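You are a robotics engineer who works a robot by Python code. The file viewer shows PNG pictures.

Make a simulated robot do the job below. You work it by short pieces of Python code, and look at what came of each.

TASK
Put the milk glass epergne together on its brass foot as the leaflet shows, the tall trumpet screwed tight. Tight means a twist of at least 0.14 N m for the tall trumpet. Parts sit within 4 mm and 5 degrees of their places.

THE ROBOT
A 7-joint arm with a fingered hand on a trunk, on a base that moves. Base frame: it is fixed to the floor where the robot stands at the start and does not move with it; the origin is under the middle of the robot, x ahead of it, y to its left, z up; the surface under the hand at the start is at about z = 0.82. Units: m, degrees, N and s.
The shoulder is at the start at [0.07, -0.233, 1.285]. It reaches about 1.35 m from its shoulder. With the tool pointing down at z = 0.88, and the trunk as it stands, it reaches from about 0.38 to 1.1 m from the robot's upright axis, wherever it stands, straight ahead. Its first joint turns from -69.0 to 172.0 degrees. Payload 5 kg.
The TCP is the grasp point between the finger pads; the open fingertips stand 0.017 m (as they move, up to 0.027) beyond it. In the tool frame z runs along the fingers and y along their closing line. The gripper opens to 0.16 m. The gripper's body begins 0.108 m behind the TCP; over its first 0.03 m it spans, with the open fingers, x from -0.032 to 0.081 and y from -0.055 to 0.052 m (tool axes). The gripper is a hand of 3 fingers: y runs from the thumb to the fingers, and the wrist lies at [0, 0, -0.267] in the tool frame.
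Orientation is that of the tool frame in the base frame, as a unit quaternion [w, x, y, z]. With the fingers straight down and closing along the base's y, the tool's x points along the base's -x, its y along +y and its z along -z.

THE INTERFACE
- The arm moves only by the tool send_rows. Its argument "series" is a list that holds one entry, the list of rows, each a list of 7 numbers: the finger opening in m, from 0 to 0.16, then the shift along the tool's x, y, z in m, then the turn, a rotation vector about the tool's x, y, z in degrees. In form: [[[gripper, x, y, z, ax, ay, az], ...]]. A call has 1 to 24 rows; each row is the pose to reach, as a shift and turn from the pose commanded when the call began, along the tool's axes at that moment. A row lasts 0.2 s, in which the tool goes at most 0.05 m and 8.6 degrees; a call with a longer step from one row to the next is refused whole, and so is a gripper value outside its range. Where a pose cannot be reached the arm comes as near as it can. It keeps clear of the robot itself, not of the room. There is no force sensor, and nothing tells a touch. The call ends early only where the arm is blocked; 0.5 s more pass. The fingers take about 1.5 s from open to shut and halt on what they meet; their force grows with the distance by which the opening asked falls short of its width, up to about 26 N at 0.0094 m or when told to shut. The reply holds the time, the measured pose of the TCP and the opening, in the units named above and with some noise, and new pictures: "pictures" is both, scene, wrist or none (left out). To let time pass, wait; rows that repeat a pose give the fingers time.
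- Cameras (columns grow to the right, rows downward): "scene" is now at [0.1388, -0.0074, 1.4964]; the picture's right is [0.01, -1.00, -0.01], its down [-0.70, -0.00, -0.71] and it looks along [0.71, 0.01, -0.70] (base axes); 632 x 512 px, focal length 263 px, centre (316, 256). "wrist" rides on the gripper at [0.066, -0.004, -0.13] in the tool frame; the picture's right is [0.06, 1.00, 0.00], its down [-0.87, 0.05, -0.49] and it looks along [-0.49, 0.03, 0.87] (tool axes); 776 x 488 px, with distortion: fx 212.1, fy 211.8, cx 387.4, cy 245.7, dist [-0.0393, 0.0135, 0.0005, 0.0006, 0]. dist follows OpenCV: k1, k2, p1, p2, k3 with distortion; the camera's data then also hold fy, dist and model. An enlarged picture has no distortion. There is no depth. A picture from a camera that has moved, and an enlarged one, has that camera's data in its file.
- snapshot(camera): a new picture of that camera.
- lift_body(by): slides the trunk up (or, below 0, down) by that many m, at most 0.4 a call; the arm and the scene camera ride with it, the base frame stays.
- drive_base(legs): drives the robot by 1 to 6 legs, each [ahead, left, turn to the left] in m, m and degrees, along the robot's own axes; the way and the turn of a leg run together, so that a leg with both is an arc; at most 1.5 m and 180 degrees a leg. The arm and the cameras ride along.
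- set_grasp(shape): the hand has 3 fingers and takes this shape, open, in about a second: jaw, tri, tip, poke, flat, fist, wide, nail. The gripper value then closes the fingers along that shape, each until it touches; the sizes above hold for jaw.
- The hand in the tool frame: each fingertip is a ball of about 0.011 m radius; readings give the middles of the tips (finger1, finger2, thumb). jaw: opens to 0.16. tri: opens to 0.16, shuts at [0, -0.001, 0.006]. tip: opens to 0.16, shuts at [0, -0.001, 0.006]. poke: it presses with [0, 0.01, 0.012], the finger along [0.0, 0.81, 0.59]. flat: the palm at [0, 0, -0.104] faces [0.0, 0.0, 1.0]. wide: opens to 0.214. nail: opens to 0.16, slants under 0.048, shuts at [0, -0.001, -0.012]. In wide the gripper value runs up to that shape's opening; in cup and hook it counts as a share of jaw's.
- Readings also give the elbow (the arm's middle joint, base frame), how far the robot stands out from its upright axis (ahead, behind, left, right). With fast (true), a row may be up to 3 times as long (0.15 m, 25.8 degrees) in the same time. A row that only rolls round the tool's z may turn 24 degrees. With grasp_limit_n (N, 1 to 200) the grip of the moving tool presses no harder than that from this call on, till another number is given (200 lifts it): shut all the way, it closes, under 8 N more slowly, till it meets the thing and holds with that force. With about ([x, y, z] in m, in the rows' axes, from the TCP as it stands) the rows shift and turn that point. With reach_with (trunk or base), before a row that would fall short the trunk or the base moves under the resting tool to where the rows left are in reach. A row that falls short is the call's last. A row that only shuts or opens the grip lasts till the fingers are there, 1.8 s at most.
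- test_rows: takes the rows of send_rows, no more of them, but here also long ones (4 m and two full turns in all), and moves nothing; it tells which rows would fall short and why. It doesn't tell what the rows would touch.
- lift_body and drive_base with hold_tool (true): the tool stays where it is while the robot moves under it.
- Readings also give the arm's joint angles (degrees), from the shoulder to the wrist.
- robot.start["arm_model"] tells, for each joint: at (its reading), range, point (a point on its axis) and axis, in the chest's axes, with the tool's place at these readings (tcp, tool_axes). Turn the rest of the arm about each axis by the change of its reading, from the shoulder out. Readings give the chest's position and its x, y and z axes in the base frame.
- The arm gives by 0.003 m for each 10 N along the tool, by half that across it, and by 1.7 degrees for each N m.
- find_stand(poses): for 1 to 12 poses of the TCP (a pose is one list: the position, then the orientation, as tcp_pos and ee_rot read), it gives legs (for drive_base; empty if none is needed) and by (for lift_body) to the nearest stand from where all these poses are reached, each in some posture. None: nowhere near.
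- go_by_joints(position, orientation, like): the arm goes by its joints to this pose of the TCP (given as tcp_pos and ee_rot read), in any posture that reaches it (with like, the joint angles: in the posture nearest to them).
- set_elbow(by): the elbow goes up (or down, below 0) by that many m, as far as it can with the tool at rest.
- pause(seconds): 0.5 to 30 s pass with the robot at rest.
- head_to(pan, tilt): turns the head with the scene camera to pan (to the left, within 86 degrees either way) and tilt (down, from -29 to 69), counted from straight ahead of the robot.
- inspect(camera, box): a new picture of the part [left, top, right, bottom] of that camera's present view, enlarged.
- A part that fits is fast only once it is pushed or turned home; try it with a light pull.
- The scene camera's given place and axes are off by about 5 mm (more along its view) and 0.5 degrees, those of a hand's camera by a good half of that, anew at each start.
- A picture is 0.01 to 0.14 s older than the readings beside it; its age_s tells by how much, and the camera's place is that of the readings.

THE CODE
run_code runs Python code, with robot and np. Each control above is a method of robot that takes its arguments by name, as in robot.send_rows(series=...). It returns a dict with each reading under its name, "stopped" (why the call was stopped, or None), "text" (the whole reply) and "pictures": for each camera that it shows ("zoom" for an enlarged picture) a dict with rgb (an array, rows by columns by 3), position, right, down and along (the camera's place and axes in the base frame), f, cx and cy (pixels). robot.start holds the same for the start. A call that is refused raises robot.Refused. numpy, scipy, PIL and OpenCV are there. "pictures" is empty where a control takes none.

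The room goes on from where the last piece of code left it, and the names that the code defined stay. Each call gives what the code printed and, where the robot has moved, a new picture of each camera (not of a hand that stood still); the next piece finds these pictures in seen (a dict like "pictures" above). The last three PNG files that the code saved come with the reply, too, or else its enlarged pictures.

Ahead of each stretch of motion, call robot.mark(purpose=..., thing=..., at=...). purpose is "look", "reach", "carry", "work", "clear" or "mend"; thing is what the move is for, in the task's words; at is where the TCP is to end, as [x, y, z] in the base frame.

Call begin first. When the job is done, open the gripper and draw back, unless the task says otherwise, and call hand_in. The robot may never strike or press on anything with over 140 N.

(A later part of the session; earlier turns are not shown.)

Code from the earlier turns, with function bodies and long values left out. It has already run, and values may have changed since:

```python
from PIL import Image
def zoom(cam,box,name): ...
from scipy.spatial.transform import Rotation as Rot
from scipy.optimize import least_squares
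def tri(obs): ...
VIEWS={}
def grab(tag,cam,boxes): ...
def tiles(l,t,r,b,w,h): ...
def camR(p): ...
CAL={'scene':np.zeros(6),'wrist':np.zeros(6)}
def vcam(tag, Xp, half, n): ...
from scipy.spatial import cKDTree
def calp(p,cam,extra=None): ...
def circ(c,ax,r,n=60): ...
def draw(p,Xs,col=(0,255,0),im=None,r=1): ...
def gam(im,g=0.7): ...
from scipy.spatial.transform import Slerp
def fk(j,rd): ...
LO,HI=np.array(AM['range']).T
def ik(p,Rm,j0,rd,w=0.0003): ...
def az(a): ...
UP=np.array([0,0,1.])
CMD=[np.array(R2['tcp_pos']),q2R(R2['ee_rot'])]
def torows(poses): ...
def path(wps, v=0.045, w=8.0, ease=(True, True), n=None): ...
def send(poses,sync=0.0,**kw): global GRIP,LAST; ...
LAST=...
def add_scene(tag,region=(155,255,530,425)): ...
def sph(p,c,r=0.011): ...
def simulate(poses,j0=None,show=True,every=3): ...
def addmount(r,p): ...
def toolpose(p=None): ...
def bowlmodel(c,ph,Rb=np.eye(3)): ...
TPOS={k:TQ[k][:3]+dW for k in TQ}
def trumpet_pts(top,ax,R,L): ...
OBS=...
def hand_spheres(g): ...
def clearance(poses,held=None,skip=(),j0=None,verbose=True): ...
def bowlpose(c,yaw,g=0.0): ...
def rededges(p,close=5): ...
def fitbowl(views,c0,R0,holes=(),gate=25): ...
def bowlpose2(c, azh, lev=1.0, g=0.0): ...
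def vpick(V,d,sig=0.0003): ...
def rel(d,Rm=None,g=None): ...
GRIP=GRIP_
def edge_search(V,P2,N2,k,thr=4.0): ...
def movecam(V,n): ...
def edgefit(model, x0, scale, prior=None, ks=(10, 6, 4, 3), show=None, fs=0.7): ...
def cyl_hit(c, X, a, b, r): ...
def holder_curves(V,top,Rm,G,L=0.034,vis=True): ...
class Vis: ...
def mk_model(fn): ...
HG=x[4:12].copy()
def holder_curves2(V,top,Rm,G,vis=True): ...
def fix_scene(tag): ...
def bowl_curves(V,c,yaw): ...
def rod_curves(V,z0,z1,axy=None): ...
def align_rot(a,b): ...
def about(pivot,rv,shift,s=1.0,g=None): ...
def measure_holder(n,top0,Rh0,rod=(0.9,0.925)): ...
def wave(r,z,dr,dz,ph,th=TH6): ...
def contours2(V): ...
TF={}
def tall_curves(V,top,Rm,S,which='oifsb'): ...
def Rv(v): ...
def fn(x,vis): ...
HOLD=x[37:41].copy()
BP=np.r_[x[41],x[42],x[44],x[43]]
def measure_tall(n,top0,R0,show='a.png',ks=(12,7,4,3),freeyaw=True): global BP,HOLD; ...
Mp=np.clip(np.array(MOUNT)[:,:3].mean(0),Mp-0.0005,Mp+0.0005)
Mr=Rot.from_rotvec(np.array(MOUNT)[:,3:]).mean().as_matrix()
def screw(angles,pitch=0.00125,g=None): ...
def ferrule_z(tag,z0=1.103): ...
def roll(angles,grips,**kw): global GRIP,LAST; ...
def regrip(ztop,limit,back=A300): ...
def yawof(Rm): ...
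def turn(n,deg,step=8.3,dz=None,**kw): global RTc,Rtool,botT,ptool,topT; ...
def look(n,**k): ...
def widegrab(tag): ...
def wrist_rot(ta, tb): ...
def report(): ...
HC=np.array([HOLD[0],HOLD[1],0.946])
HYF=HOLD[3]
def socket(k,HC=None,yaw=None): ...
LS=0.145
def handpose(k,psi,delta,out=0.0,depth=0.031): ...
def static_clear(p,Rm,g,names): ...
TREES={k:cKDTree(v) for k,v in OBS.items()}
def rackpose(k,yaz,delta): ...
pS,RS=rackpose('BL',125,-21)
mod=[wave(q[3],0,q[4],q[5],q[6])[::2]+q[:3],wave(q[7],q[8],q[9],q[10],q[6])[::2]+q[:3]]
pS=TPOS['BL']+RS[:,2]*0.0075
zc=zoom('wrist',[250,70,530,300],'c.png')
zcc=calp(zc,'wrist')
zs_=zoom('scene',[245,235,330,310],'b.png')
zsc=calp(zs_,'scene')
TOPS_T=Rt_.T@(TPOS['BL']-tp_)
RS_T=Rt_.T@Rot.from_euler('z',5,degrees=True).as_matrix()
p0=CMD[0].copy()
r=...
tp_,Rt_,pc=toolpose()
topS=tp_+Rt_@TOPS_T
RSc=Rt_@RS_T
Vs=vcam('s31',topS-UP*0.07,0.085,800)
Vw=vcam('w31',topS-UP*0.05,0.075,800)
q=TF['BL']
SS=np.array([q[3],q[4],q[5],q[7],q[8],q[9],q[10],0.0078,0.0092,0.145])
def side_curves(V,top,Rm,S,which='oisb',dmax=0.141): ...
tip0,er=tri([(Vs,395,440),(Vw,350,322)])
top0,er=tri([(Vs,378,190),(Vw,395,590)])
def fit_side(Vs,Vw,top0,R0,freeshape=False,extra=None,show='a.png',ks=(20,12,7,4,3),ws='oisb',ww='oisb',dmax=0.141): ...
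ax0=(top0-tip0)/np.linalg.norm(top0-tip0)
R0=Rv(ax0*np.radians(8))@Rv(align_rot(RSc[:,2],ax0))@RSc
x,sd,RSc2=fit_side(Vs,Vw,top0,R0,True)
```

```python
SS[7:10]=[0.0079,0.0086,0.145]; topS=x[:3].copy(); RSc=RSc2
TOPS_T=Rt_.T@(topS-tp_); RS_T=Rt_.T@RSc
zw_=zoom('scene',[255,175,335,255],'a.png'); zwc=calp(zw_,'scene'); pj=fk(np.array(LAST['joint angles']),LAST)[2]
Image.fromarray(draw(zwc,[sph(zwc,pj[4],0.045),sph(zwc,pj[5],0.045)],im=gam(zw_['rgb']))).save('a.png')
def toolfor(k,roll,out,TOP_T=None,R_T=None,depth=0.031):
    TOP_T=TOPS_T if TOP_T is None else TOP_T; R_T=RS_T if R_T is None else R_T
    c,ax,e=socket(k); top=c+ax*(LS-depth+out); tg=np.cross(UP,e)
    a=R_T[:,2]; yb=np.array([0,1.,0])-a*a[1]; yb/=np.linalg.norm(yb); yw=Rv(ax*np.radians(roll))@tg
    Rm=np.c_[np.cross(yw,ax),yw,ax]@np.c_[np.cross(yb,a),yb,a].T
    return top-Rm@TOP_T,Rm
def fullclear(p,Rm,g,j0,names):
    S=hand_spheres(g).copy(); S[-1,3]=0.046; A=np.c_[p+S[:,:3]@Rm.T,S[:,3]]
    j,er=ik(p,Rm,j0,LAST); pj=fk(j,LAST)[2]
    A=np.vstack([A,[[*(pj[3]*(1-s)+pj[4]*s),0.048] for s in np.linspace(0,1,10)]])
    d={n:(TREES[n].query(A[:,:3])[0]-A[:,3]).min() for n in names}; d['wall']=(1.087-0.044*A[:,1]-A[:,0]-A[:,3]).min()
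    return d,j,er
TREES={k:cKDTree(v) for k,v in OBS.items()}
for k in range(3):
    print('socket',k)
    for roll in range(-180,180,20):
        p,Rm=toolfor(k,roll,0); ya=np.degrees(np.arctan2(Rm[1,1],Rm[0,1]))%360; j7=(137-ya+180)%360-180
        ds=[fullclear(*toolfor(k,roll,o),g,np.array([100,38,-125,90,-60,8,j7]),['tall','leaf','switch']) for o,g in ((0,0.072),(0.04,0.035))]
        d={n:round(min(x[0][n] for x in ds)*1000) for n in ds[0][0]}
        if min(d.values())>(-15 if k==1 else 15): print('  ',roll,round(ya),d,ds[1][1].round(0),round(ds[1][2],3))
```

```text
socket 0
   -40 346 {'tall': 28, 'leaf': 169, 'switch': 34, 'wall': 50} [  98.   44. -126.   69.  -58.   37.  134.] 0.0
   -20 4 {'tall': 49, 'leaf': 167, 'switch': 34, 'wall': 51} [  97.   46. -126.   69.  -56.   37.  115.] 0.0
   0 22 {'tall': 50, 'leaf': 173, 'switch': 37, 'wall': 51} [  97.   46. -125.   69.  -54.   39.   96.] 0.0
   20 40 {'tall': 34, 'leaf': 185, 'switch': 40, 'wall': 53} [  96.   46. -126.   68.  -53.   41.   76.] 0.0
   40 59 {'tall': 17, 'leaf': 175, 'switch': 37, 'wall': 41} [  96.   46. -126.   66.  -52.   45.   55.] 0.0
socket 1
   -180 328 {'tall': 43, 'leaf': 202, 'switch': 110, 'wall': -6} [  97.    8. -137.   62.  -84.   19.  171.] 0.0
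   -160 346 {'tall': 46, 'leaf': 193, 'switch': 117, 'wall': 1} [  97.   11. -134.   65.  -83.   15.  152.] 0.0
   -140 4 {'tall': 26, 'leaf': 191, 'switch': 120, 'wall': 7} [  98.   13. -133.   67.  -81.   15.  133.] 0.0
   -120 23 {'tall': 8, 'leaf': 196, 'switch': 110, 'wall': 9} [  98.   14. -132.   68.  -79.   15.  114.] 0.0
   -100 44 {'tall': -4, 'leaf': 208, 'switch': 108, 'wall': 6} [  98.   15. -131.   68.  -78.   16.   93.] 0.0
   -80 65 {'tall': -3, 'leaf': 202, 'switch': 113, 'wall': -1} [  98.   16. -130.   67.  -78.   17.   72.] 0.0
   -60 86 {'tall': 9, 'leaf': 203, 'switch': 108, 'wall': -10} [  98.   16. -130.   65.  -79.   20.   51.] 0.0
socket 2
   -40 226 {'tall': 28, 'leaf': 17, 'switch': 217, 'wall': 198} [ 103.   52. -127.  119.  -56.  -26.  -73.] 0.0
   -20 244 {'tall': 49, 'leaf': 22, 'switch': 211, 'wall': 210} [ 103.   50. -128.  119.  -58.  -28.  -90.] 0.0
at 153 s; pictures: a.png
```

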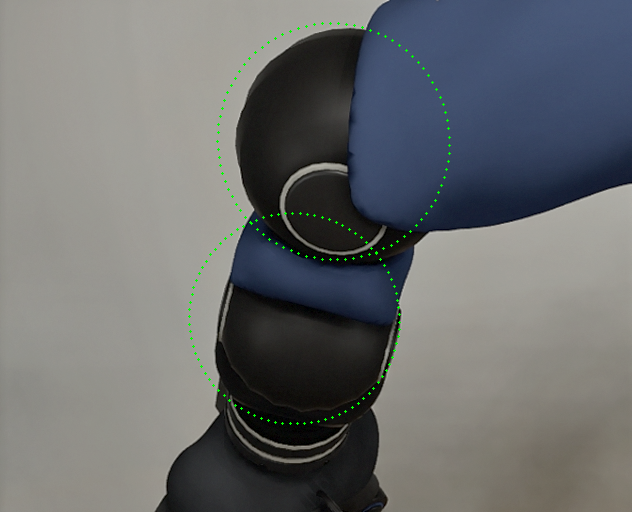

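```python
import inspect as _i
print(CMD,GRIP)
print({k:(v if not hasattr(v,'shape') else v.shape) for k,v in OBS.items()} if isinstance(OBS,dict) else OBS)
r=robot.snapshot(camera='scene')
from PIL import Image
Image.fromarray(r['pictures']['scene']['rgb']).resize((1264,1024),Image.LANCZOS).save('scene_now.png')
r=robot.snapshot(camera='wrist')
Image.fromarray(r['pictures']['wrist']['rgb']).save('wrist_now.png')
print(r['text'])
```

```text
[array([0.9164, 0.1165, 1.0301]), array([[-0.7647, -0.5736,  0.2936],
       [-0.5355,  0.8192,  0.2056],
       [-0.3584,  0.    , -0.9336]])] 0
{'leaf': (1408, 3), 'FL': (240, 3), 'FR': (240, 3), 'bowl': (240, 3), 'switch': (121, 3), 'holder': (470, 3), 'tall': (432, 3)}
taken
at 153 s; pictures: scene_now.png, wrist_now.png
```

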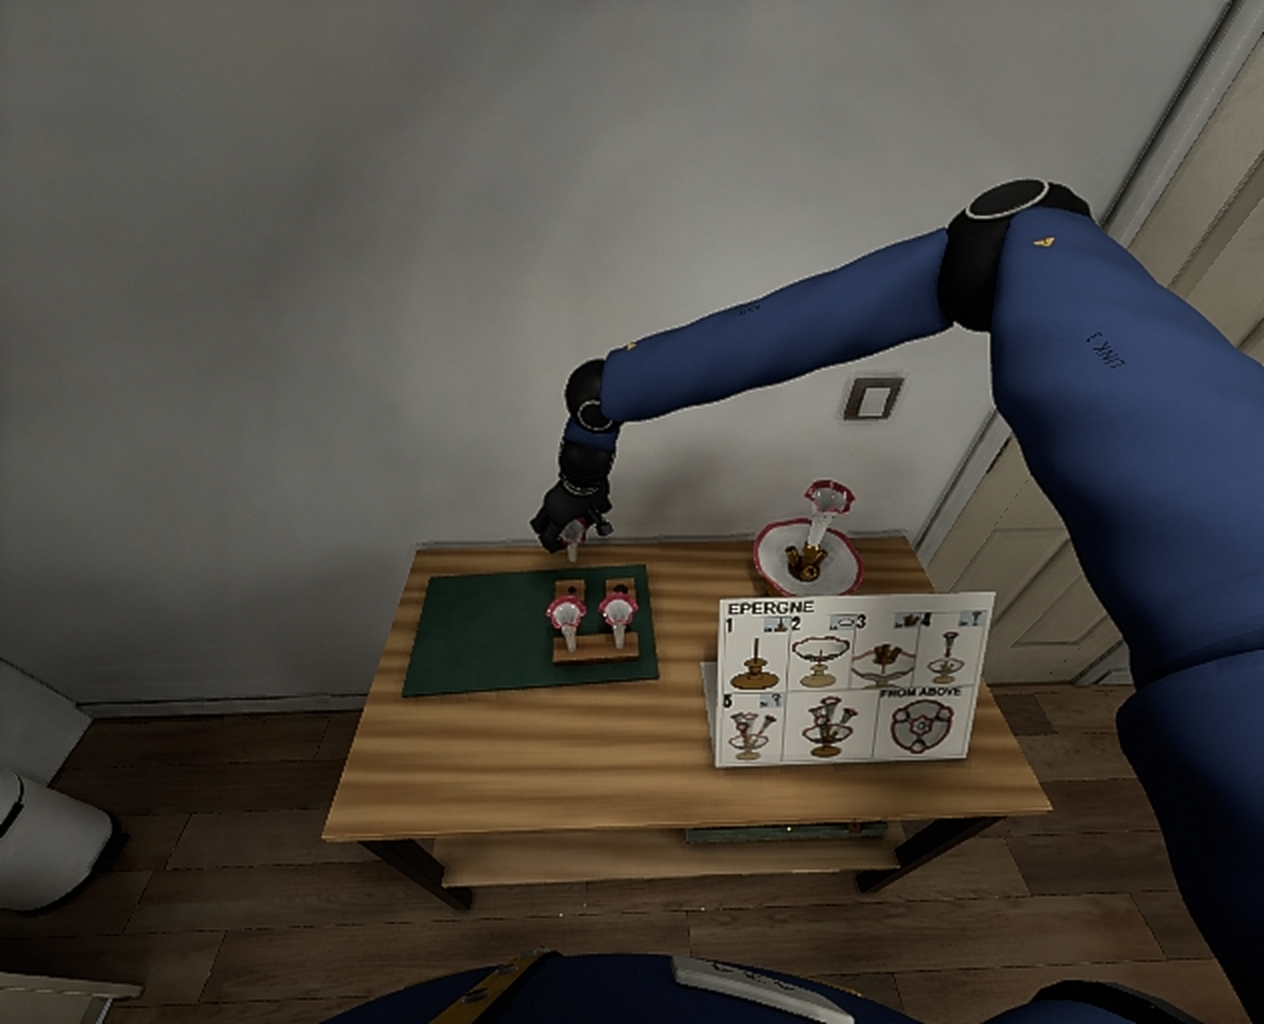

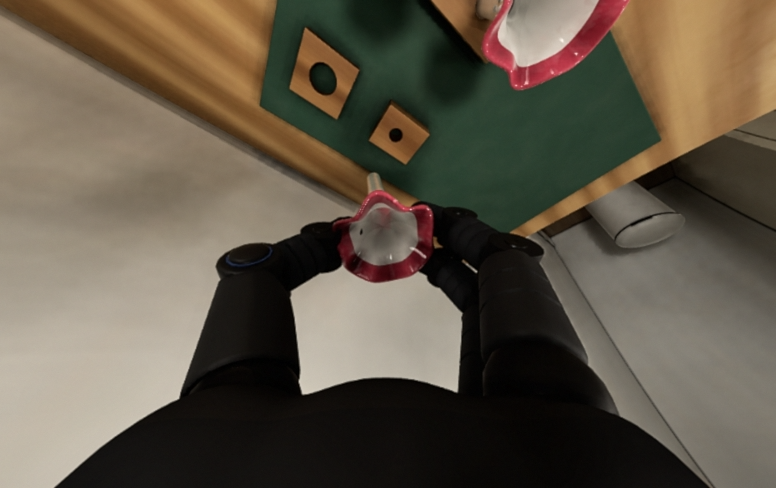

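```python
am=robot.start['arm_model']
print(am)
print(LAST['text'])
np.set_printoptions(suppress=True,linewidth=200)
print(hand_spheres(0.033).round(3))
```

```text
{'at': [-23.14, 124.46, 16.95, 117.75, -65.81, 22.58, 44.87], 'range': [[-66.0, 170.0], [-23.0, 147.0], [-147.0, 147.0], [2.0, 144.0], [-84.0, 84.0], [-115.0, 115.0], [-172.0, 172.0]], 'point': [[0.0661, -0.1383, 0.0015], [0.0661, -0.2262, 0.002], [0.1033, -0.3647, 0.0905], [0.2269, -0.6815, 0.2913], [0.5736, -0.4821, 0.145], [0.5995, -0.5086, 0.0584], [0.5998, -0.5092, 0.0034]], 'axis': [[0.0, -1.0, 0.0054], [-0.9207, 0.0021, 0.3902], [0.2208, -0.8217, 0.5255], [0.0393, 0.5458, 0.837], [0.6491, -0.6507, 0.3939], [0.709, 0.7052, -0.0035], [0.0051, -0.0102, -0.9999]], 'slides': [False, False, False, False, False, False, False], 'tcp': [0.6009, -0.5114, -0.2083], 'tool_axes': [[-1.0, 0.0005, -0.0051], [0.0005, 0.9999, -0.0102], [0.0051, -0.0102, -0.9999]]}
t: 152.9
tcp_pos: [0.9172, 0.1174, 1.0298]
ee_rot: [0.174, -0.297, 0.938, 0.054]
width: 0.0334
shape: jaw
fingertips: [[0.0143, 0.0249, 0.0065], [-0.0151, 0.0216, 0.0039], [0.0, -0.0277, 0.0043]]
joint angles: [95.6, 12.8, -118.2, 97.8, -48.8, -14.1, 47.3]
elbow: [0.7457, -0.3244, 1.5682]
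joints allow a turn about the tool's z of: [140.0, -230.0]
trunk travel left (down, up): [-0.919, 0.021]
robot x, y, heading: [0.1236, -0.0029, 0.2]
stands out: [0.842, 0.28, 0.28, 0.414]
chest position: [0.1286, -0.0035, 1.5325]
chest axes: [[1.0, -0.0005, -0.0054], [0.0005, 1.0, 0.0019], [0.0054, -0.0019, 1.0]]
head pan, tilt: [0.5, 44.5]
[[ 0.015  0.028  0.006  0.011]
 [ 0.015  0.027 -0.001  0.012]
 [ 0.015  0.027 -0.009  0.012]
 [ 0.015  0.028 -0.016  0.013]
 [ 0.015  0.034 -0.029  0.014]
 [ 0.015  0.04  -0.042  0.016]
 [ 0.015  0.047 -0.055  0.017]
 [ 0.015  0.044 -0.073  0.017]
 [ 0.015  0.041 -0.091  0.017]
 [-0.015  0.028  0.006  0.011]
 [-0.015  0.027 -0.001  0.012]
 [-0.015  0.027 -0.009  0.012]
 [-0.015  0.028 -0.016  0.013]
 [-0.015  0.034 -0.029  0.014]
 [-0.015  0.04  -0.042  0.016]
 [-0.015  0.047 -0.055  0.017]
 [-0.015  0.044 -0.073  0.017]
 [-0.015  0.041 -0.091  0.017]
 [ 0.    -0.028  0.006  0.012]
 [ 0.    -0.028 -0.001  0.013]
 [ 0.    -0.028 -0.009  0.013]
 [ 0.    -0.028 -0.016  0.014]
 [ 0.    -0.035 -0.029  0.015]
 [ 0.    -0.041 -0.042  0.016]
 [ 0.    -0.047 -0.055  0.017]
 [ 0.    -0.044 -0.073  0.017]
 [ 0.    -0.041 -0.091  0.017]
 [ 0.    -0.025 -0.135  0.037]
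 [ 0.     0.    -0.135  0.037]
 [ 0.     0.025 -0.135  0.037]
 [ 0.066  0.    -0.135  0.024]
 [-0.05   0.    -0.15   0.025]
 [ 0.     0.    -0.18   0.042]
 [ 0.     0.    -0.22   0.045]
 [ 0.     0.    -0.267  0.06 ]]
at 153 s; pictures: none, as the robot has not moved
```

```python
def partsclear(p,Rm,g,j,names=('tall','switch','leaf','bowl')):
    S=hand_spheres(g).copy(); S[-1,3]=0.046; A=np.c_[p+S[:,:3]@Rm.T,S[:,3]]
    pj=fk(j,LAST)[2]; F=np.array([[*(pj[3]*(1-s)+pj[4]*s),0.048] for s in np.linspace(0,1,10)])
    wl=lambda A:(1.087-0.044*A[:,1]-A[:,0]-A[:,3]).min()
    B=np.vstack([A,F]); d={n:(TREES[n].query(B[:,:3])[0]-B[:,3]).min() for n in names}
    d['w_hand']=wl(A[:-1]); d['w_j6']=wl(A[-1:]); d['w_j5']=wl(F)
    return {k:round(v*1000) for k,v in d.items()}
j0=np.array(LAST['joint angles'],float)
for rl in (-200,-180,-160,-150,-140,-130,-120):
    p,Rm=toolfor(1,rl,0.0); ya=np.degrees(np.arctan2(Rm[1,1],Rm[0,1]))
    js=j0.copy(); js[6]=137-ya
    j,er=ik(p,Rm,js,LAST)
    print(rl,'yaz',round(ya),p.round(3),j.round(0),round(er,4),partsclear(p,Rm,0.033,j),'open',partsclear(p,Rm,0.075,j,('tall',))['tall'],'elb',fk(j,LAST)[2][3].round(2))
print()
p,Rm=toolfor(1,-150,0.0)
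for j3 in (-147,-135,-120,-105,-90,-75,-60,-45,-30,-15,0,15,30):
    def f(j):
        pp,RR,_=fk(j,LAST); return np.r_[(pp-p)*10,Rot.from_matrix(RR@Rm.T).as_rotvec()*3,0.01*(j[2]-j3)]
    js=j0.copy(); js[6]=140
    if j3>-147: js=jprev
    s=least_squares(f,np.clip(js,LO+.01,HI-.01),bounds=(LO,HI)); j=s.x; jprev=j
    print(j3,j.round(0),round(np.linalg.norm(s.fun[:6]),4),partsclear(p,Rm,0.033,j),'elb',fk(j,LAST)[2][3].round(2))
```

```text
-200 yaz -50 [ 0.986 -0.284  1.018] [  91.    2. -147.   44.  -84.   33.  172.] 0.5825 {'tall': 31, 'switch': 117, 'leaf': 221, 'bowl': 66, 'w_hand': 3, 'w_j6': -4, 'w_j5': -54} open 31 elb [ 0.76 -0.23  1.51]
-180 yaz -32 [ 0.987 -0.284  1.018] [  94.   11. -134.   62.  -84.   14.  171.] 0.0002 {'tall': 45, 'switch': 117, 'leaf': 208, 'bowl': 67, 'w_hand': 18, 'w_j6': 6, 'w_j5': 0} open 50 elb [ 0.75 -0.31  1.55]
-160 yaz -14 [ 0.989 -0.285  1.018] [  94.   13. -130.   65.  -84.   10.  152.] 0.0002 {'tall': 45, 'switch': 122, 'leaf': 201, 'bowl': 62, 'w_hand': 24, 'w_j6': 14, 'w_j5': 6} open 47 elb [ 0.75 -0.33  1.55]
-150 yaz -5 [ 0.989 -0.285  1.017] [  94.   14. -130.   66.  -83.   10.  143.] 0.0002 {'tall': 37, 'switch': 126, 'leaf': 199, 'bowl': 60, 'w_hand': 24, 'w_j6': 17, 'w_j5': 10} open 37 elb [ 0.75 -0.34  1.55]
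-140 yaz 4 [ 0.99  -0.284  1.017] [  95.   15. -130.   67.  -82.   10.  133.] 0.0002 {'tall': 28, 'switch': 120, 'leaf': 199, 'bowl': 58, 'w_hand': 25, 'w_j6': 19, 'w_j5': 13} open 26 elb [ 0.74 -0.35  1.55]
-130 yaz 14 [ 0.991 -0.284  1.017] [  95.   16. -129.   68.  -81.   10.  123.] 0.0002 {'tall': 20, 'switch': 114, 'leaf': 201, 'bowl': 57, 'w_hand': 26, 'w_j6': 20, 'w_j5': 15} open 16 elb [ 0.74 -0.35  1.56]
-120 yaz 23 [ 0.991 -0.284  1.016] [  95.   16. -129.   68.  -80.   10.  114.] 0.0002 {'tall': 13, 'switch': 110, 'leaf': 204, 'bowl': 56, 'w_hand': 27, 'w_j6': 20, 'w_j5': 16} open 7 elb [ 0.74 -0.36  1.56]

-147 [ 101.    8. -147.   70.  -69.   23.  149.] 0.0 {'tall': 37, 'switch': 126, 'leaf': 199, 'bowl': 60, 'w_hand': 24, 'w_j6': 17, 'w_j5': 29} elb [ 0.75 -0.29  1.6 ]
-135 [  96.   13. -135.   67.  -79.   14.  144.] 0.0 {'tall': 37, 'switch': 126, 'leaf': 199, 'bowl': 60, 'w_hand': 24, 'w_j6': 17, 'w_j5': 15} elb [ 0.75 -0.33  1.57]
-120 [  93.   15. -127.   66.  -84.    8.  142.] 0.0222 {'tall': 37, 'switch': 126, 'leaf': 199, 'bowl': 60, 'w_hand': 24, 'w_j6': 17, 'w_j5': 9} elb [ 0.74 -0.35  1.54]
-105 [  93.   16. -126.   67.  -84.    7.  142.] 0.0632 {'tall': 37, 'switch': 126, 'leaf': 199, 'bowl': 60, 'w_hand': 24, 'w_j6': 17, 'w_j5': 11} elb [ 0.74 -0.36  1.54]
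-90 [  93.   17. -125.   67.  -84.    6.  143.] 0.1039 {'tall': 37, 'switch': 126, 'leaf': 199, 'bowl': 60, 'w_hand': 24, 'w_j6': 17, 'w_j5': 13} elb [ 0.74 -0.36  1.54]
-75 [  93.   18. -124.   68.  -84.    4.  143.] 0.1444 {'tall': 37, 'switch': 126, 'leaf': 199, 'bowl': 60, 'w_hand': 24, 'w_j6': 17, 'w_j5': 15} elb [ 0.74 -0.37  1.54]
-60 [  92.   18. -123.   68.  -84.    3.  143.] 0.1851 {'tall': 37, 'switch': 126, 'leaf': 199, 'bowl': 60, 'w_hand': 24, 'w_j6': 17, 'w_j5': 17} elb [ 0.74 -0.38  1.53]
-45 [  92.   19. -121.   69.  -84.    2.  143.] 0.2261 {'tall': 37, 'switch': 126, 'leaf': 199, 'bowl': 60, 'w_hand': 24, 'w_j6': 17, 'w_j5': 18} elb [ 0.74 -0.38  1.53]
-30 [  91.   20. -120.   69.  -84.    1.  142.] 0.2677 {'tall': 37, 'switch': 126, 'leaf': 199, 'bowl': 60, 'w_hand': 24, 'w_j6': 17, 'w_j5': 20} elb [ 0.73 -0.39  1.53]
-15 [  91.   21. -119.   70.  -84.    0.  142.] 0.3099 {'tall': 37, 'switch': 126, 'leaf': 199, 'bowl': 60, 'w_hand': 24, 'w_j6': 17, 'w_j5': 21} elb [ 0.73 -0.4   1.52]
0 [  91.   22. -118.   70.  -84.   -1.  142.] 0.3531 {'tall': 37, 'switch': 126, 'leaf': 199, 'bowl': 60, 'w_hand': 24, 'w_j6': 17, 'w_j5': 23} elb [ 0.73 -0.41  1.52]
15 [  90.   22. -116.   71.  -84.   -2.  142.] 0.3974 {'tall': 37, 'switch': 126, 'leaf': 199, 'bowl': 60, 'w_hand': 24, 'w_j6': 17, 'w_j5': 24} elb [ 0.73 -0.41  1.52]
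30 [  89.   23. -115.   71.  -84.   -3.  142.] 0.443 {'tall': 37, 'switch': 126, 'leaf': 199, 'bowl': 60, 'w_hand': 24, 'w_j6': 17, 'w_j5': 26} elb [ 0.72 -0.42  1.51]
at 153 s; pictures: none, as the robot has not moved
```

```python
def sockpose(k,rl,out,tilt=0.0,taz=170.0,TOP_T=None,R_T=None,depth=0.031):
    p,Rm=toolfor(k,rl,out,TOP_T,R_T,depth); c,ax,e=socket(k); tip=c+ax*(out-depth)
    u=np.cross(ax,az(taz)); u/=np.linalg.norm(u); Rt=Rv(u*np.radians(tilt))
    return tip+Rt@(p-tip),Rt@Rm
held=trumpet_pts(TOPS_T,RS_T[:,2],0.034,0.145)
RL=-147
ph,Rh=sockpose(1,RL,0.053,5.0)
Sl=Slerp([0,1],Rot.from_matrix([CMD[1],Rh])); print('turn',np.degrees(Rot.from_matrix(CMD[1].T@Rh).magnitude()),ph.round(3))
wps=[(np.array([0.925,0.075,1.085]),Sl(0.14).as_matrix(),0),(np.array([0.955,-0.06,1.115]),Sl(0.5).as_matrix(),0),(np.array([0.985,-0.20,1.11]),Sl(0.88).as_matrix(),0),(ph+np.array([0.002,0.018,0.02]),Sl(0.98).as_matrix(),0),(ph,Rh,0)]
ps=path(wps,v=0.035,w=7.5)
print(len(ps)); j=clearance([(p,R_,0.033) for p,R_,g in ps],held)
j=np.array(LAST['joint angles'],float)
ins=[(*sockpose(1,RL,o,t),0) for o,t in ((0.036,4),(0.025,3),(0.016,2),(0.008,1.5),(0,1.2),(-0.003,1.2))]
for i,(p,R_,g) in enumerate(ps+ins):
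    j,er=ik(p,R_,j,LAST); tip=p+R_@(TOPS_T-RS_T[:,2]*LS)
    print(i,p.round(3),'tip',tip.round(3),j.round(0),round(er,3),partsclear(p,R_,0.033,j))
print(robot.test_rows(series=[torows(ps[:24])])['text'])
```

```text
turn 125.44948558450561 [ 0.993 -0.262  1.066]
19
rows 19 max dj 8.3 err 0.0 end j [  98.   15. -127.   73.  -84.    6.  144.] | arm-wall 0@18, hand-wall 6@18, held-holder 21@18, held-tall 26@18, hand-tall 39@18, held-bowl 47@18, held-wall 53@16
0 [0.918 0.11  1.042] tip [0.955 0.114 0.919] [  96.   14. -118.   99.  -50.  -15.   50.] 0.0 {'tall': 340, 'switch': 405, 'leaf': 188, 'bowl': 325, 'w_hand': 137, 'w_j6': 202, 'w_j5': 206}
1 [0.921 0.096 1.064] tip [0.958 0.096 0.941] [  98.   14. -117.  100.  -53.  -15.   57.] 0.0 {'tall': 333, 'switch': 417, 'leaf': 191, 'bowl': 324, 'w_hand': 137, 'w_j6': 205, 'w_j5': 210}
2 [0.924 0.078 1.083] tip [0.962 0.071 0.961] [  99.   14. -116.  101.  -57.  -16.   66.] 0.0 {'tall': 318, 'switch': 428, 'leaf': 194, 'bowl': 315, 'w_hand': 137, 'w_j6': 207, 'w_j5': 213}
3 [0.929 0.058 1.092] tip [0.966 0.046 0.97 ] [ 100.   15. -116.  101.  -61.  -16.   73.] 0.0 {'tall': 301, 'switch': 419, 'leaf': 194, 'bowl': 301, 'w_hand': 133, 'w_j6': 206, 'w_j5': 213}
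4 [0.933 0.037 1.1  ] tip [0.969 0.018 0.978] [ 100.   15. -116.  101.  -64.  -16.   81.] 0.0 {'tall': 283, 'switch': 402, 'leaf': 194, 'bowl': 286, 'w_hand': 125, 'w_j6': 204, 'w_j5': 210}
5 [0.938 0.014 1.106] tip [ 0.972 -0.01   0.984] [ 101.   15. -116.  101.  -67.  -16.   88.] 0.0 {'tall': 266, 'switch': 385, 'leaf': 194, 'bowl': 271, 'w_hand': 118, 'w_j6': 199, 'w_j5': 206}
6 [ 0.944 -0.009  1.111] tip [ 0.974 -0.038  0.989] [ 101.   15. -116.  100.  -70.  -15.   94.] 0.0 {'tall': 248, 'switch': 368, 'leaf': 193, 'bowl': 256, 'w_hand': 111, 'w_j6': 192, 'w_j5': 199}
7 [ 0.949 -0.032  1.114] tip [ 0.976 -0.066  0.993] [ 101.   15. -116.   99.  -73.  -14.  101.] 0.0 {'tall': 231, 'switch': 351, 'leaf': 191, 'bowl': 242, 'w_hand': 104, 'w_j6': 183, 'w_j5': 190}
8 [ 0.954 -0.055  1.115] tip [ 0.977 -0.093  0.995] [ 101.   15. -116.   97.  -76.  -13.  107.] 0.0 {'tall': 210, 'switch': 332, 'leaf': 188, 'bowl': 228, 'w_hand': 97, 'w_j6': 172, 'w_j5': 179}
9 [ 0.959 -0.077  1.115] tip [ 0.977 -0.119  0.995] [ 101.   16. -117.   95.  -78.  -12.  112.] 0.0 {'tall': 190, 'switch': 313, 'leaf': 186, 'bowl': 215, 'w_hand': 91, 'w_j6': 161, 'w_j5': 166}
10 [ 0.963 -0.098  1.115] tip [ 0.977 -0.143  0.995] [ 101.   16. -117.   93.  -80.  -10.  117.] 0.0 {'tall': 171, 'switch': 295, 'leaf': 185, 'bowl': 204, 'w_hand': 82, 'w_j6': 147, 'w_j5': 152}
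11 [ 0.968 -0.119  1.114] tip [ 0.976 -0.167  0.995] [ 100.   16. -117.   91.  -82.   -9.  122.] 0.0 {'tall': 152, 'switch': 278, 'leaf': 186, 'bowl': 194, 'w_hand': 73, 'w_j6': 133, 'w_j5': 136}
12 [ 0.972 -0.14   1.113] tip [ 0.974 -0.189  0.995] [ 100.   16. -118.   88.  -84.   -7.  127.] 0.0 {'tall': 134, 'switch': 258, 'leaf': 188, 'bowl': 185, 'w_hand': 65, 'w_j6': 117, 'w_j5': 119}
13 [ 0.977 -0.162  1.112] tip [ 0.973 -0.212  0.994] [ 101.   15. -120.   86.  -84.   -4.  131.] 0.0 {'tall': 115, 'switch': 232, 'leaf': 191, 'bowl': 177, 'w_hand': 58, 'w_j6': 100, 'w_j5': 103}
14 [ 0.982 -0.185  1.111] tip [ 0.972 -0.235  0.993] [ 101.   15. -122.   83.  -84.   -0.  135.] 0.0 {'tall': 96, 'switch': 206, 'leaf': 195, 'bowl': 170, 'w_hand': 50, 'w_j6': 82, 'w_j5': 85}
15 [ 0.987 -0.209  1.108] tip [ 0.972 -0.259  0.991] [ 101.   15. -125.   80.  -84.    3.  139.] 0.0 {'tall': 75, 'switch': 179, 'leaf': 200, 'bowl': 163, 'w_hand': 43, 'w_j6': 63, 'w_j5': 66}
16 [ 0.994 -0.236  1.092] tip [ 0.973 -0.284  0.975] [ 100.   15. -126.   76.  -84.    6.  142.] 0.0 {'tall': 54, 'switch': 154, 'leaf': 204, 'bowl': 141, 'w_hand': 34, 'w_j6': 43, 'w_j5': 43}
17 [ 0.994 -0.254  1.075] tip [ 0.97  -0.302  0.959] [  99.   15. -127.   73.  -84.    6.  144.] 0.0 {'tall': 42, 'switch': 139, 'leaf': 201, 'bowl': 121, 'w_hand': 31, 'w_j6': 36, 'w_j5': 34}
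18 [ 0.993 -0.262  1.066] tip [ 0.968 -0.309  0.949] [  98.   15. -127.   73.  -84.    6.  144.] 0.0 {'tall': 39, 'switch': 133, 'leaf': 199, 'bowl': 111, 'w_hand': 31, 'w_j6': 35, 'w_j5': 32}
19 [ 0.991 -0.269  1.051] tip [ 0.964 -0.315  0.934] [  97.   16. -128.   72.  -83.    6.  144.] 0.0 {'tall': 38, 'switch': 131, 'leaf': 196, 'bowl': 95, 'w_hand': 32, 'w_j6': 34, 'w_j5': 29}
20 [ 0.99  -0.273  1.04 ] tip [ 0.961 -0.319  0.924] [  96.   15. -128.   71.  -83.    7.  143.] 0.0 {'tall': 36, 'switch': 129, 'leaf': 195, 'bowl': 84, 'w_hand': 31, 'w_j6': 30, 'w_j5': 25}
21 [ 0.99  -0.277  1.032] tip [ 0.958 -0.323  0.916] [  95.   15. -128.   69.  -83.    7.  142.] 0.0 {'tall': 36, 'switch': 129, 'leaf': 196, 'bowl': 75, 'w_hand': 29, 'w_j6': 26, 'w_j5': 20}
22 [ 0.989 -0.281  1.025] tip [ 0.956 -0.326  0.909] [  95.   15. -128.   68.  -83.    8.  141.] 0.0 {'tall': 35, 'switch': 130, 'leaf': 196, 'bowl': 67, 'w_hand': 29, 'w_j6': 25, 'w_j5': 18}
23 [ 0.987 -0.284  1.018] tip [ 0.954 -0.329  0.902] [  94.   15. -129.   68.  -83.    8.  141.] 0.0 {'tall': 35, 'switch': 128, 'leaf': 195, 'bowl': 60, 'w_hand': 30, 'w_j6': 25, 'w_j5': 18}
24 [ 0.986 -0.285  1.015] tip [ 0.953 -0.33   0.9  ] [  94.   15. -129.   68.  -82.    7.  141.] 0.0 {'tall': 35, 'switch': 128, 'leaf': 194, 'bowl': 58, 'w_hand': 31, 'w_j6': 26, 'w_j5': 19}
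every row is in reach
fingertips at the last pose, as now bent (base frame): [[1.019, -0.25, 1.052], [1.017, -0.275, 1.068], [0.966, -0.262, 1.065]]
at 153 s; pictures: scene, wrist
```

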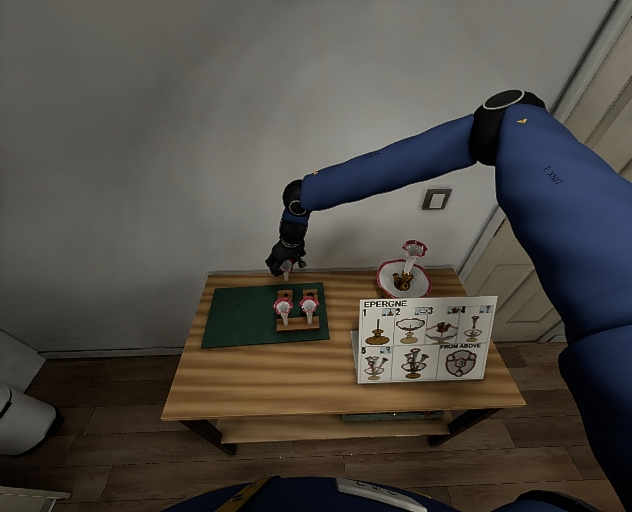

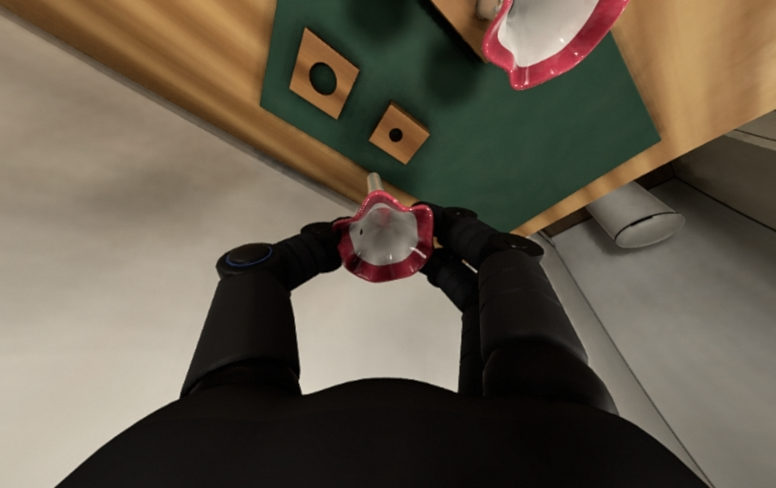

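```python
pf,Rf=sockpose(1,RL,0.0,1.2)
robot.mark(purpose='carry',thing='side trumpet',at=[round(float(v),3) for v in pf])
r=send(ps)
look(32,wbox=(270,80,510,320),sbox=(345,180,530,390))
print(partsclear(CMD[0],CMD[1],0.033,np.array(r['joint angles'])))
print(r['text'])
```

```text
t 157.2 tcp [0.9937, -0.2609, 1.0675] dev mm [0.7 1.  1.6] deg [0.12 0.08 0.08] w 0.0321 j [102.8, 11.9, -136.2, 75.5, -77.3, 12.6, 147.5] stopped None
s32 90 [0.13 0.03 0.02] [0.008 0.006 0.005]
{'tall': 39, 'switch': 133, 'leaf': 199, 'bowl': 111, 'w_hand': 31, 'w_j6': 35, 'w_j5': 44}
t: 157.2
tcp_pos: [0.9937, -0.2609, 1.0675]
ee_rot: [0.14, 0.683, 0.69, -0.193]
width: 0.0321
shape: jaw
fingertips: [[0.0143, 0.0249, 0.0065], [-0.0153, 0.0209, 0.0033], [0.0, -0.0277, 0.0043]]
joint angles: [102.8, 11.9, -136.2, 75.5, -77.3, 12.6, 147.5]
elbow: [0.7359, -0.3238, 1.6255]
joints allow a turn about the tool's z of: [20.0, -320.0]
trunk travel left (down, up): [-0.919, 0.021]
robot x, y, heading: [0.1236, -0.0029, 0.2]
stands out: [0.953, 0.28, 0.28, 0.427]
chest position: [0.1296, -0.0039, 1.5278]
chest axes: [[1.0, -0.0005, -0.0056], [0.0005, 1.0, 0.0028], [0.0056, -0.0028, 1.0]]
head pan, tilt: [0.5, 44.5]
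at 157 s; pictures: scene, wrist, 669_zoom.png, 670_zoom.png, 671_zoom.png
```

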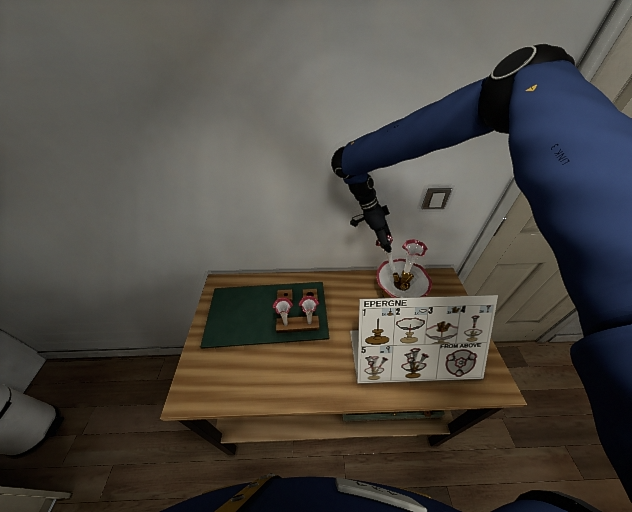

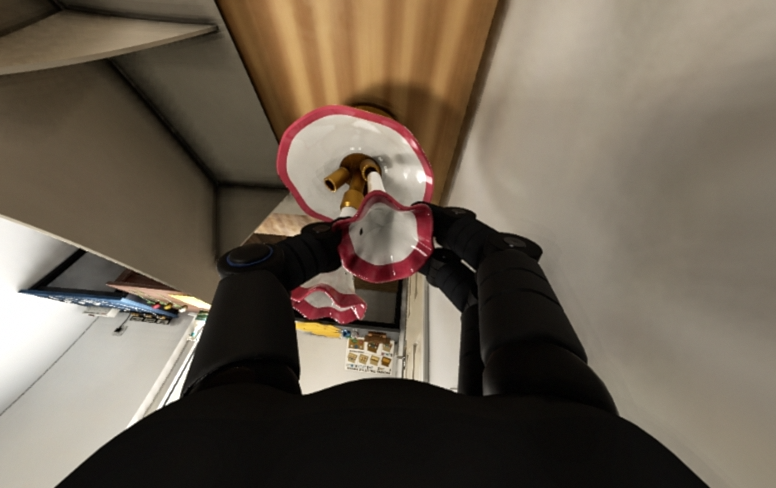

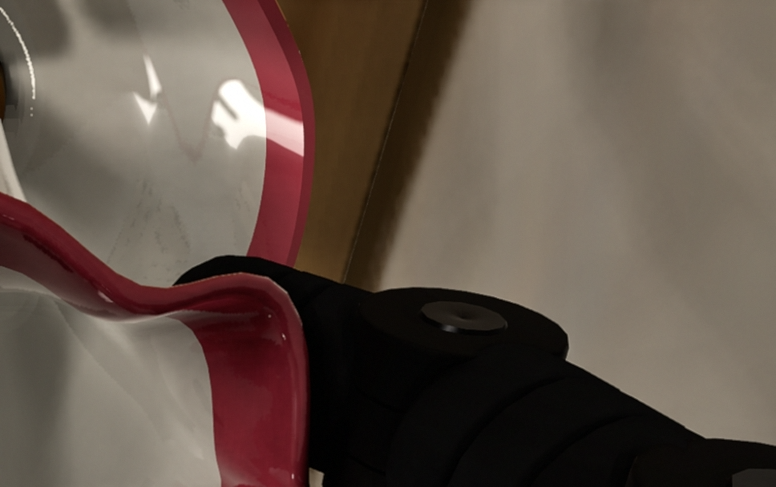

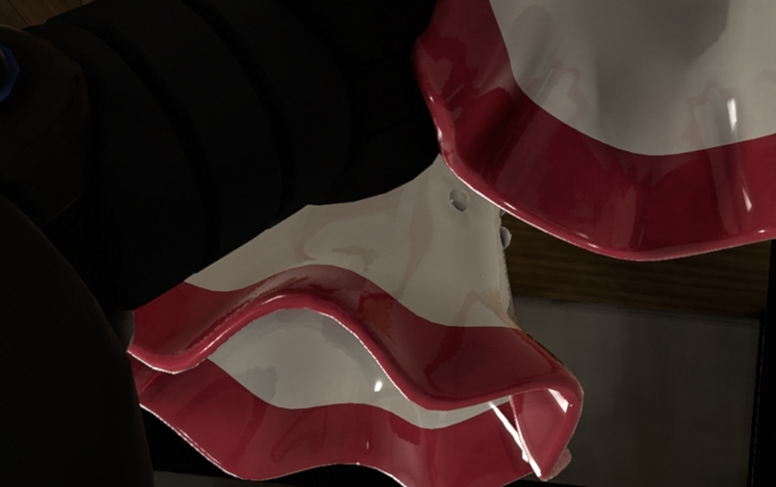

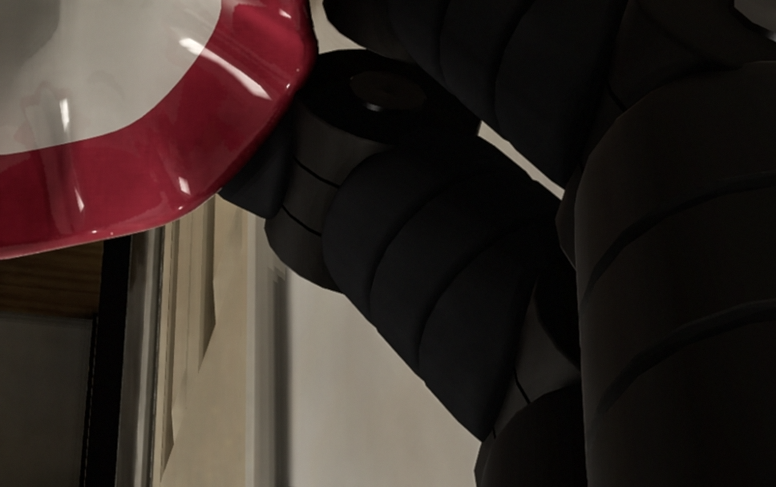

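```python
print(HG,SS,HOLD,BP)
c,ax,e=socket(1)
Vs=vcam('s32',c+ax*0.02,0.05,700); Vw=vcam('w32',c+ax*0.02,0.05,700)
Image.fromarray(np.hstack([gam(Vs['rgb']),gam(Vw['rgb'])]).astype(np.uint8)).save('a.png')
```

```text
[ 0.037  -0.0163 27.5556  0.0111  0.0084  0.01    0.0321 -0.051 ] [ 0.0312 -0.0026  0.0038  0.0227 -0.0077 -0.0015  0.0025  0.0079  0.0086  0.145 ] [  0.941   -0.3473   0.946  294.9448] [ 0.9417 -0.3469 73.9533  0.8903]
at 157 s; pictures: a.png
```

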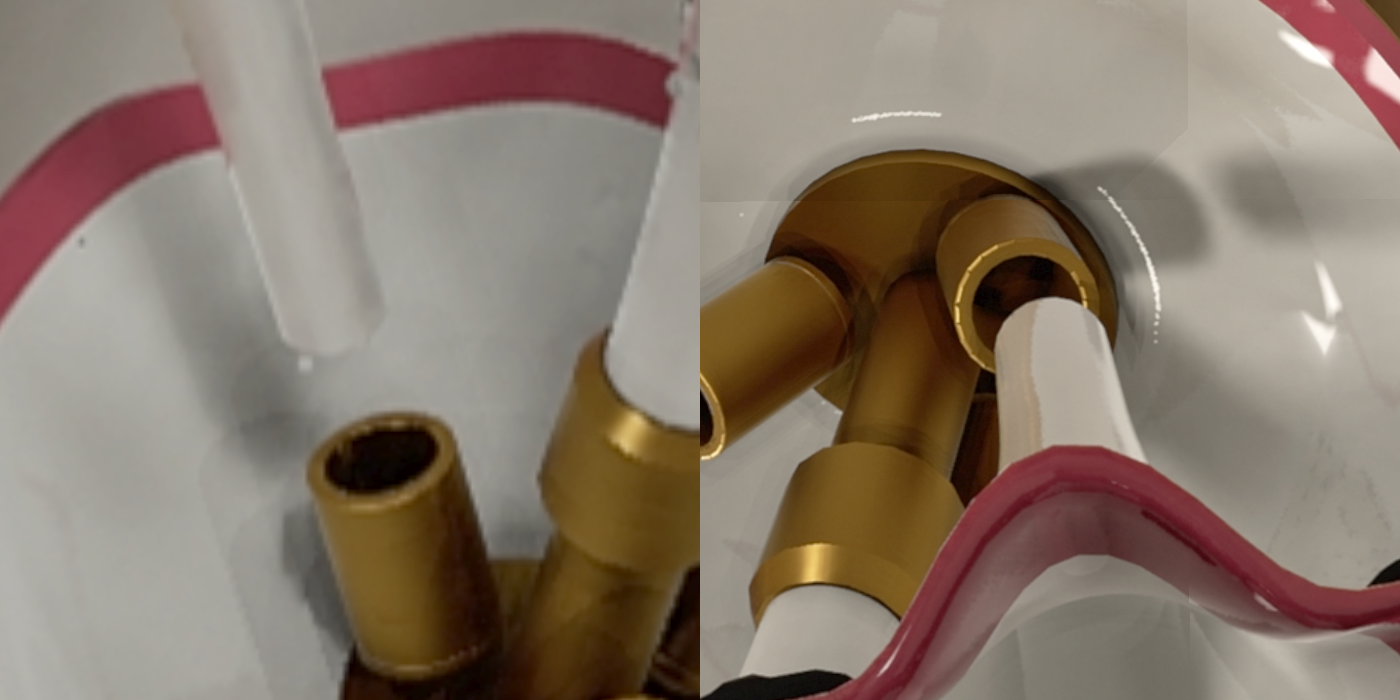

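```python
def measure_side(n,k,top0,R0,show='a.png',ks=(14,8,5,3),ws='oisb',ww='oisb',dmax=0.141,hsel_s=slice(1,None),hsel_w=slice(2,8)):
    global HOLD,BP,HC,HYF
    look(n,wbox=(270,80,510,320),sbox=(345,180,530,390))
    mid=top0-R0[:,2]*0.09
    Vs=vcam(f's{n}',0.5*(mid+HC),0.135,1100); Vw=vcam(f'w{n}',top0-R0[:,2]*0.04,0.085,1100)
    for V in (Vs,Vw): edge_search(V,np.zeros((2,2)),np.ones((2,2)),3); V['dark']=70
    def hid(V,C,top,Rm,m):
        a=Rm[:,2]; h=cyl_hit(V['position'],C,top-a*LS,top-a*0.06,0.0088)|cyl_hit(V['position'],C,top-a*0.012,top,0.035)
        return ~h if m is None else m&~h
    def fn(x,vis):
        Rm=Rv(x[3:6])@R0; W_=movecam(Vw,x[6:12]); Rh_=Rot.from_euler('z',x[15],degrees=True).as_matrix(); cB=np.array([x[16],x[17],x[19]])
        A=holder_curves2(Vs,x[12:15],Rh_,HG,vis)[hsel_s]+holder_curves2(W_,x[12:15],Rh_,HG,vis)[hsel_w]+bowl_curves(Vs,cB,x[18])+bowl_curves(W_,cB,x[18])
        if vis: A=[(V,C,hid(V,C,x[:3],Rm,m)) for V,C,m in A]
        B=side_curves(Vs,x[:3],Rm,SS,ws,dmax)+side_curves(W_,x[:3],Rm,SS,ww.replace('b',''),dmax)
        if 'b' in ww:
            a=Rm[:,2]; h=W_['position']-x[:3]; h-=a*(h@a); h/=np.linalg.norm(h); C=circ(x[:3]-a*(LS-0.0005),a,SS[7]-0.0002,50); B.append((W_,C,(C-x[:3])@h>0.3*SS[7]))
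        return B+A
    sc=[.001]*3+[.01]*3+[.001]*3+[.002]*3+[.001]*3+[1]+[.001,.001,1,.001]; m=mk_model(fn); m.scale=sc
    x,sd=edgefit(m,np.r_[top0,np.zeros(9),HOLD,BP],sc,prior=lambda x:np.r_[x[6:9]/0.0008,x[9:12]/0.0013,(x[14]-0.9462)/0.0003,(x[19]-0.891)/0.0004],show=show,ks=ks)
    Rm=Rv(x[3:6])@R0; top=x[:3].copy(); tip=top-Rm[:,2]*LS; HOLD=x[12:16].copy(); BP=x[16:20].copy(); HC=HOLD[:3].copy(); HYF=HOLD[3]
    W_=movecam(Vw,x[6:12]); Rc0=camR(VIEWS[f'w{n}'][0]); Rvv=np.c_[Vw['right'],Vw['down'],Vw['along']]
    dR=Rvv@Rv(x[9:12])@Rvv.T; Rtool=dR@Rc0@Mr.T; cam=W_['position']-dR@Rc0@CAL['wrist'][:3]; ptool=cam-Rtool@Mp
    c,ax,e=socket(k); tg=np.cross(UP,e); rd=np.cross(tg,ax); d=tip-c
    print('top',top,'tip off (radial,tangent,along) mm',(np.array([d@rd,d@tg,d@ax])*1000).round(2),'tilt (rad,tan) deg',np.degrees([Rm[:,2]@rd,Rm[:,2]@tg]).round(2))
    print('  top in tool',Rtool.T@(top-ptool),'axis in tool',Rtool.T@Rm[:,2],'tool-CMD',((ptool-CMD[0])*1000).round(1),np.degrees(Rot.from_matrix(Rtool@CMD[1].T).as_rotvec()).round(2),'holder',HOLD,'bowl',BP,'cam',(x[6:12]*1000).round(1))
    return top,tip,Rm,ptool,Rtool
np.set_printoptions(precision=4)
HOLD0=HOLD.copy()
pt,Rt,_=toolpose()
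topS,tipS,RSc,ptool,Rtool=measure_side(32,1,pt+Rt@TOPS_T,Rt@RS_T)
```

```text
top [ 0.9951 -0.2498  1.081 ] tip off (radial,tangent,along) mm [ 1.09  0.17 24.11] tilt (rad,tan) deg [-2.25  4.71]
  top in tool [ 0.0034 -0.     -0.0167] axis in tool [-0.0669  0.1073 -0.992 ] tool-CMD [1.1 1.4 1.9] [0.02 0.04 0.13] holder [  0.9412  -0.3474   0.9458 294.8623] bowl [ 0.9414 -0.347  74.0029  0.8909] cam [ 0.7  0.3 -0.  -1.1  2.1 -0.6]
at 157 s; pictures: none, as the robot has not moved
```

View a.png

```text
The path a.png is not an absolute path, it should start with `/`. Maybe you meant /a.png?
```

```python
im=Image.open('a.png'); print(im.size); im.resize((1800,900),Image.LANCZOS).save('b.png')
```

```text
(2200, 1100)
at 157 s; pictures: b.png
```

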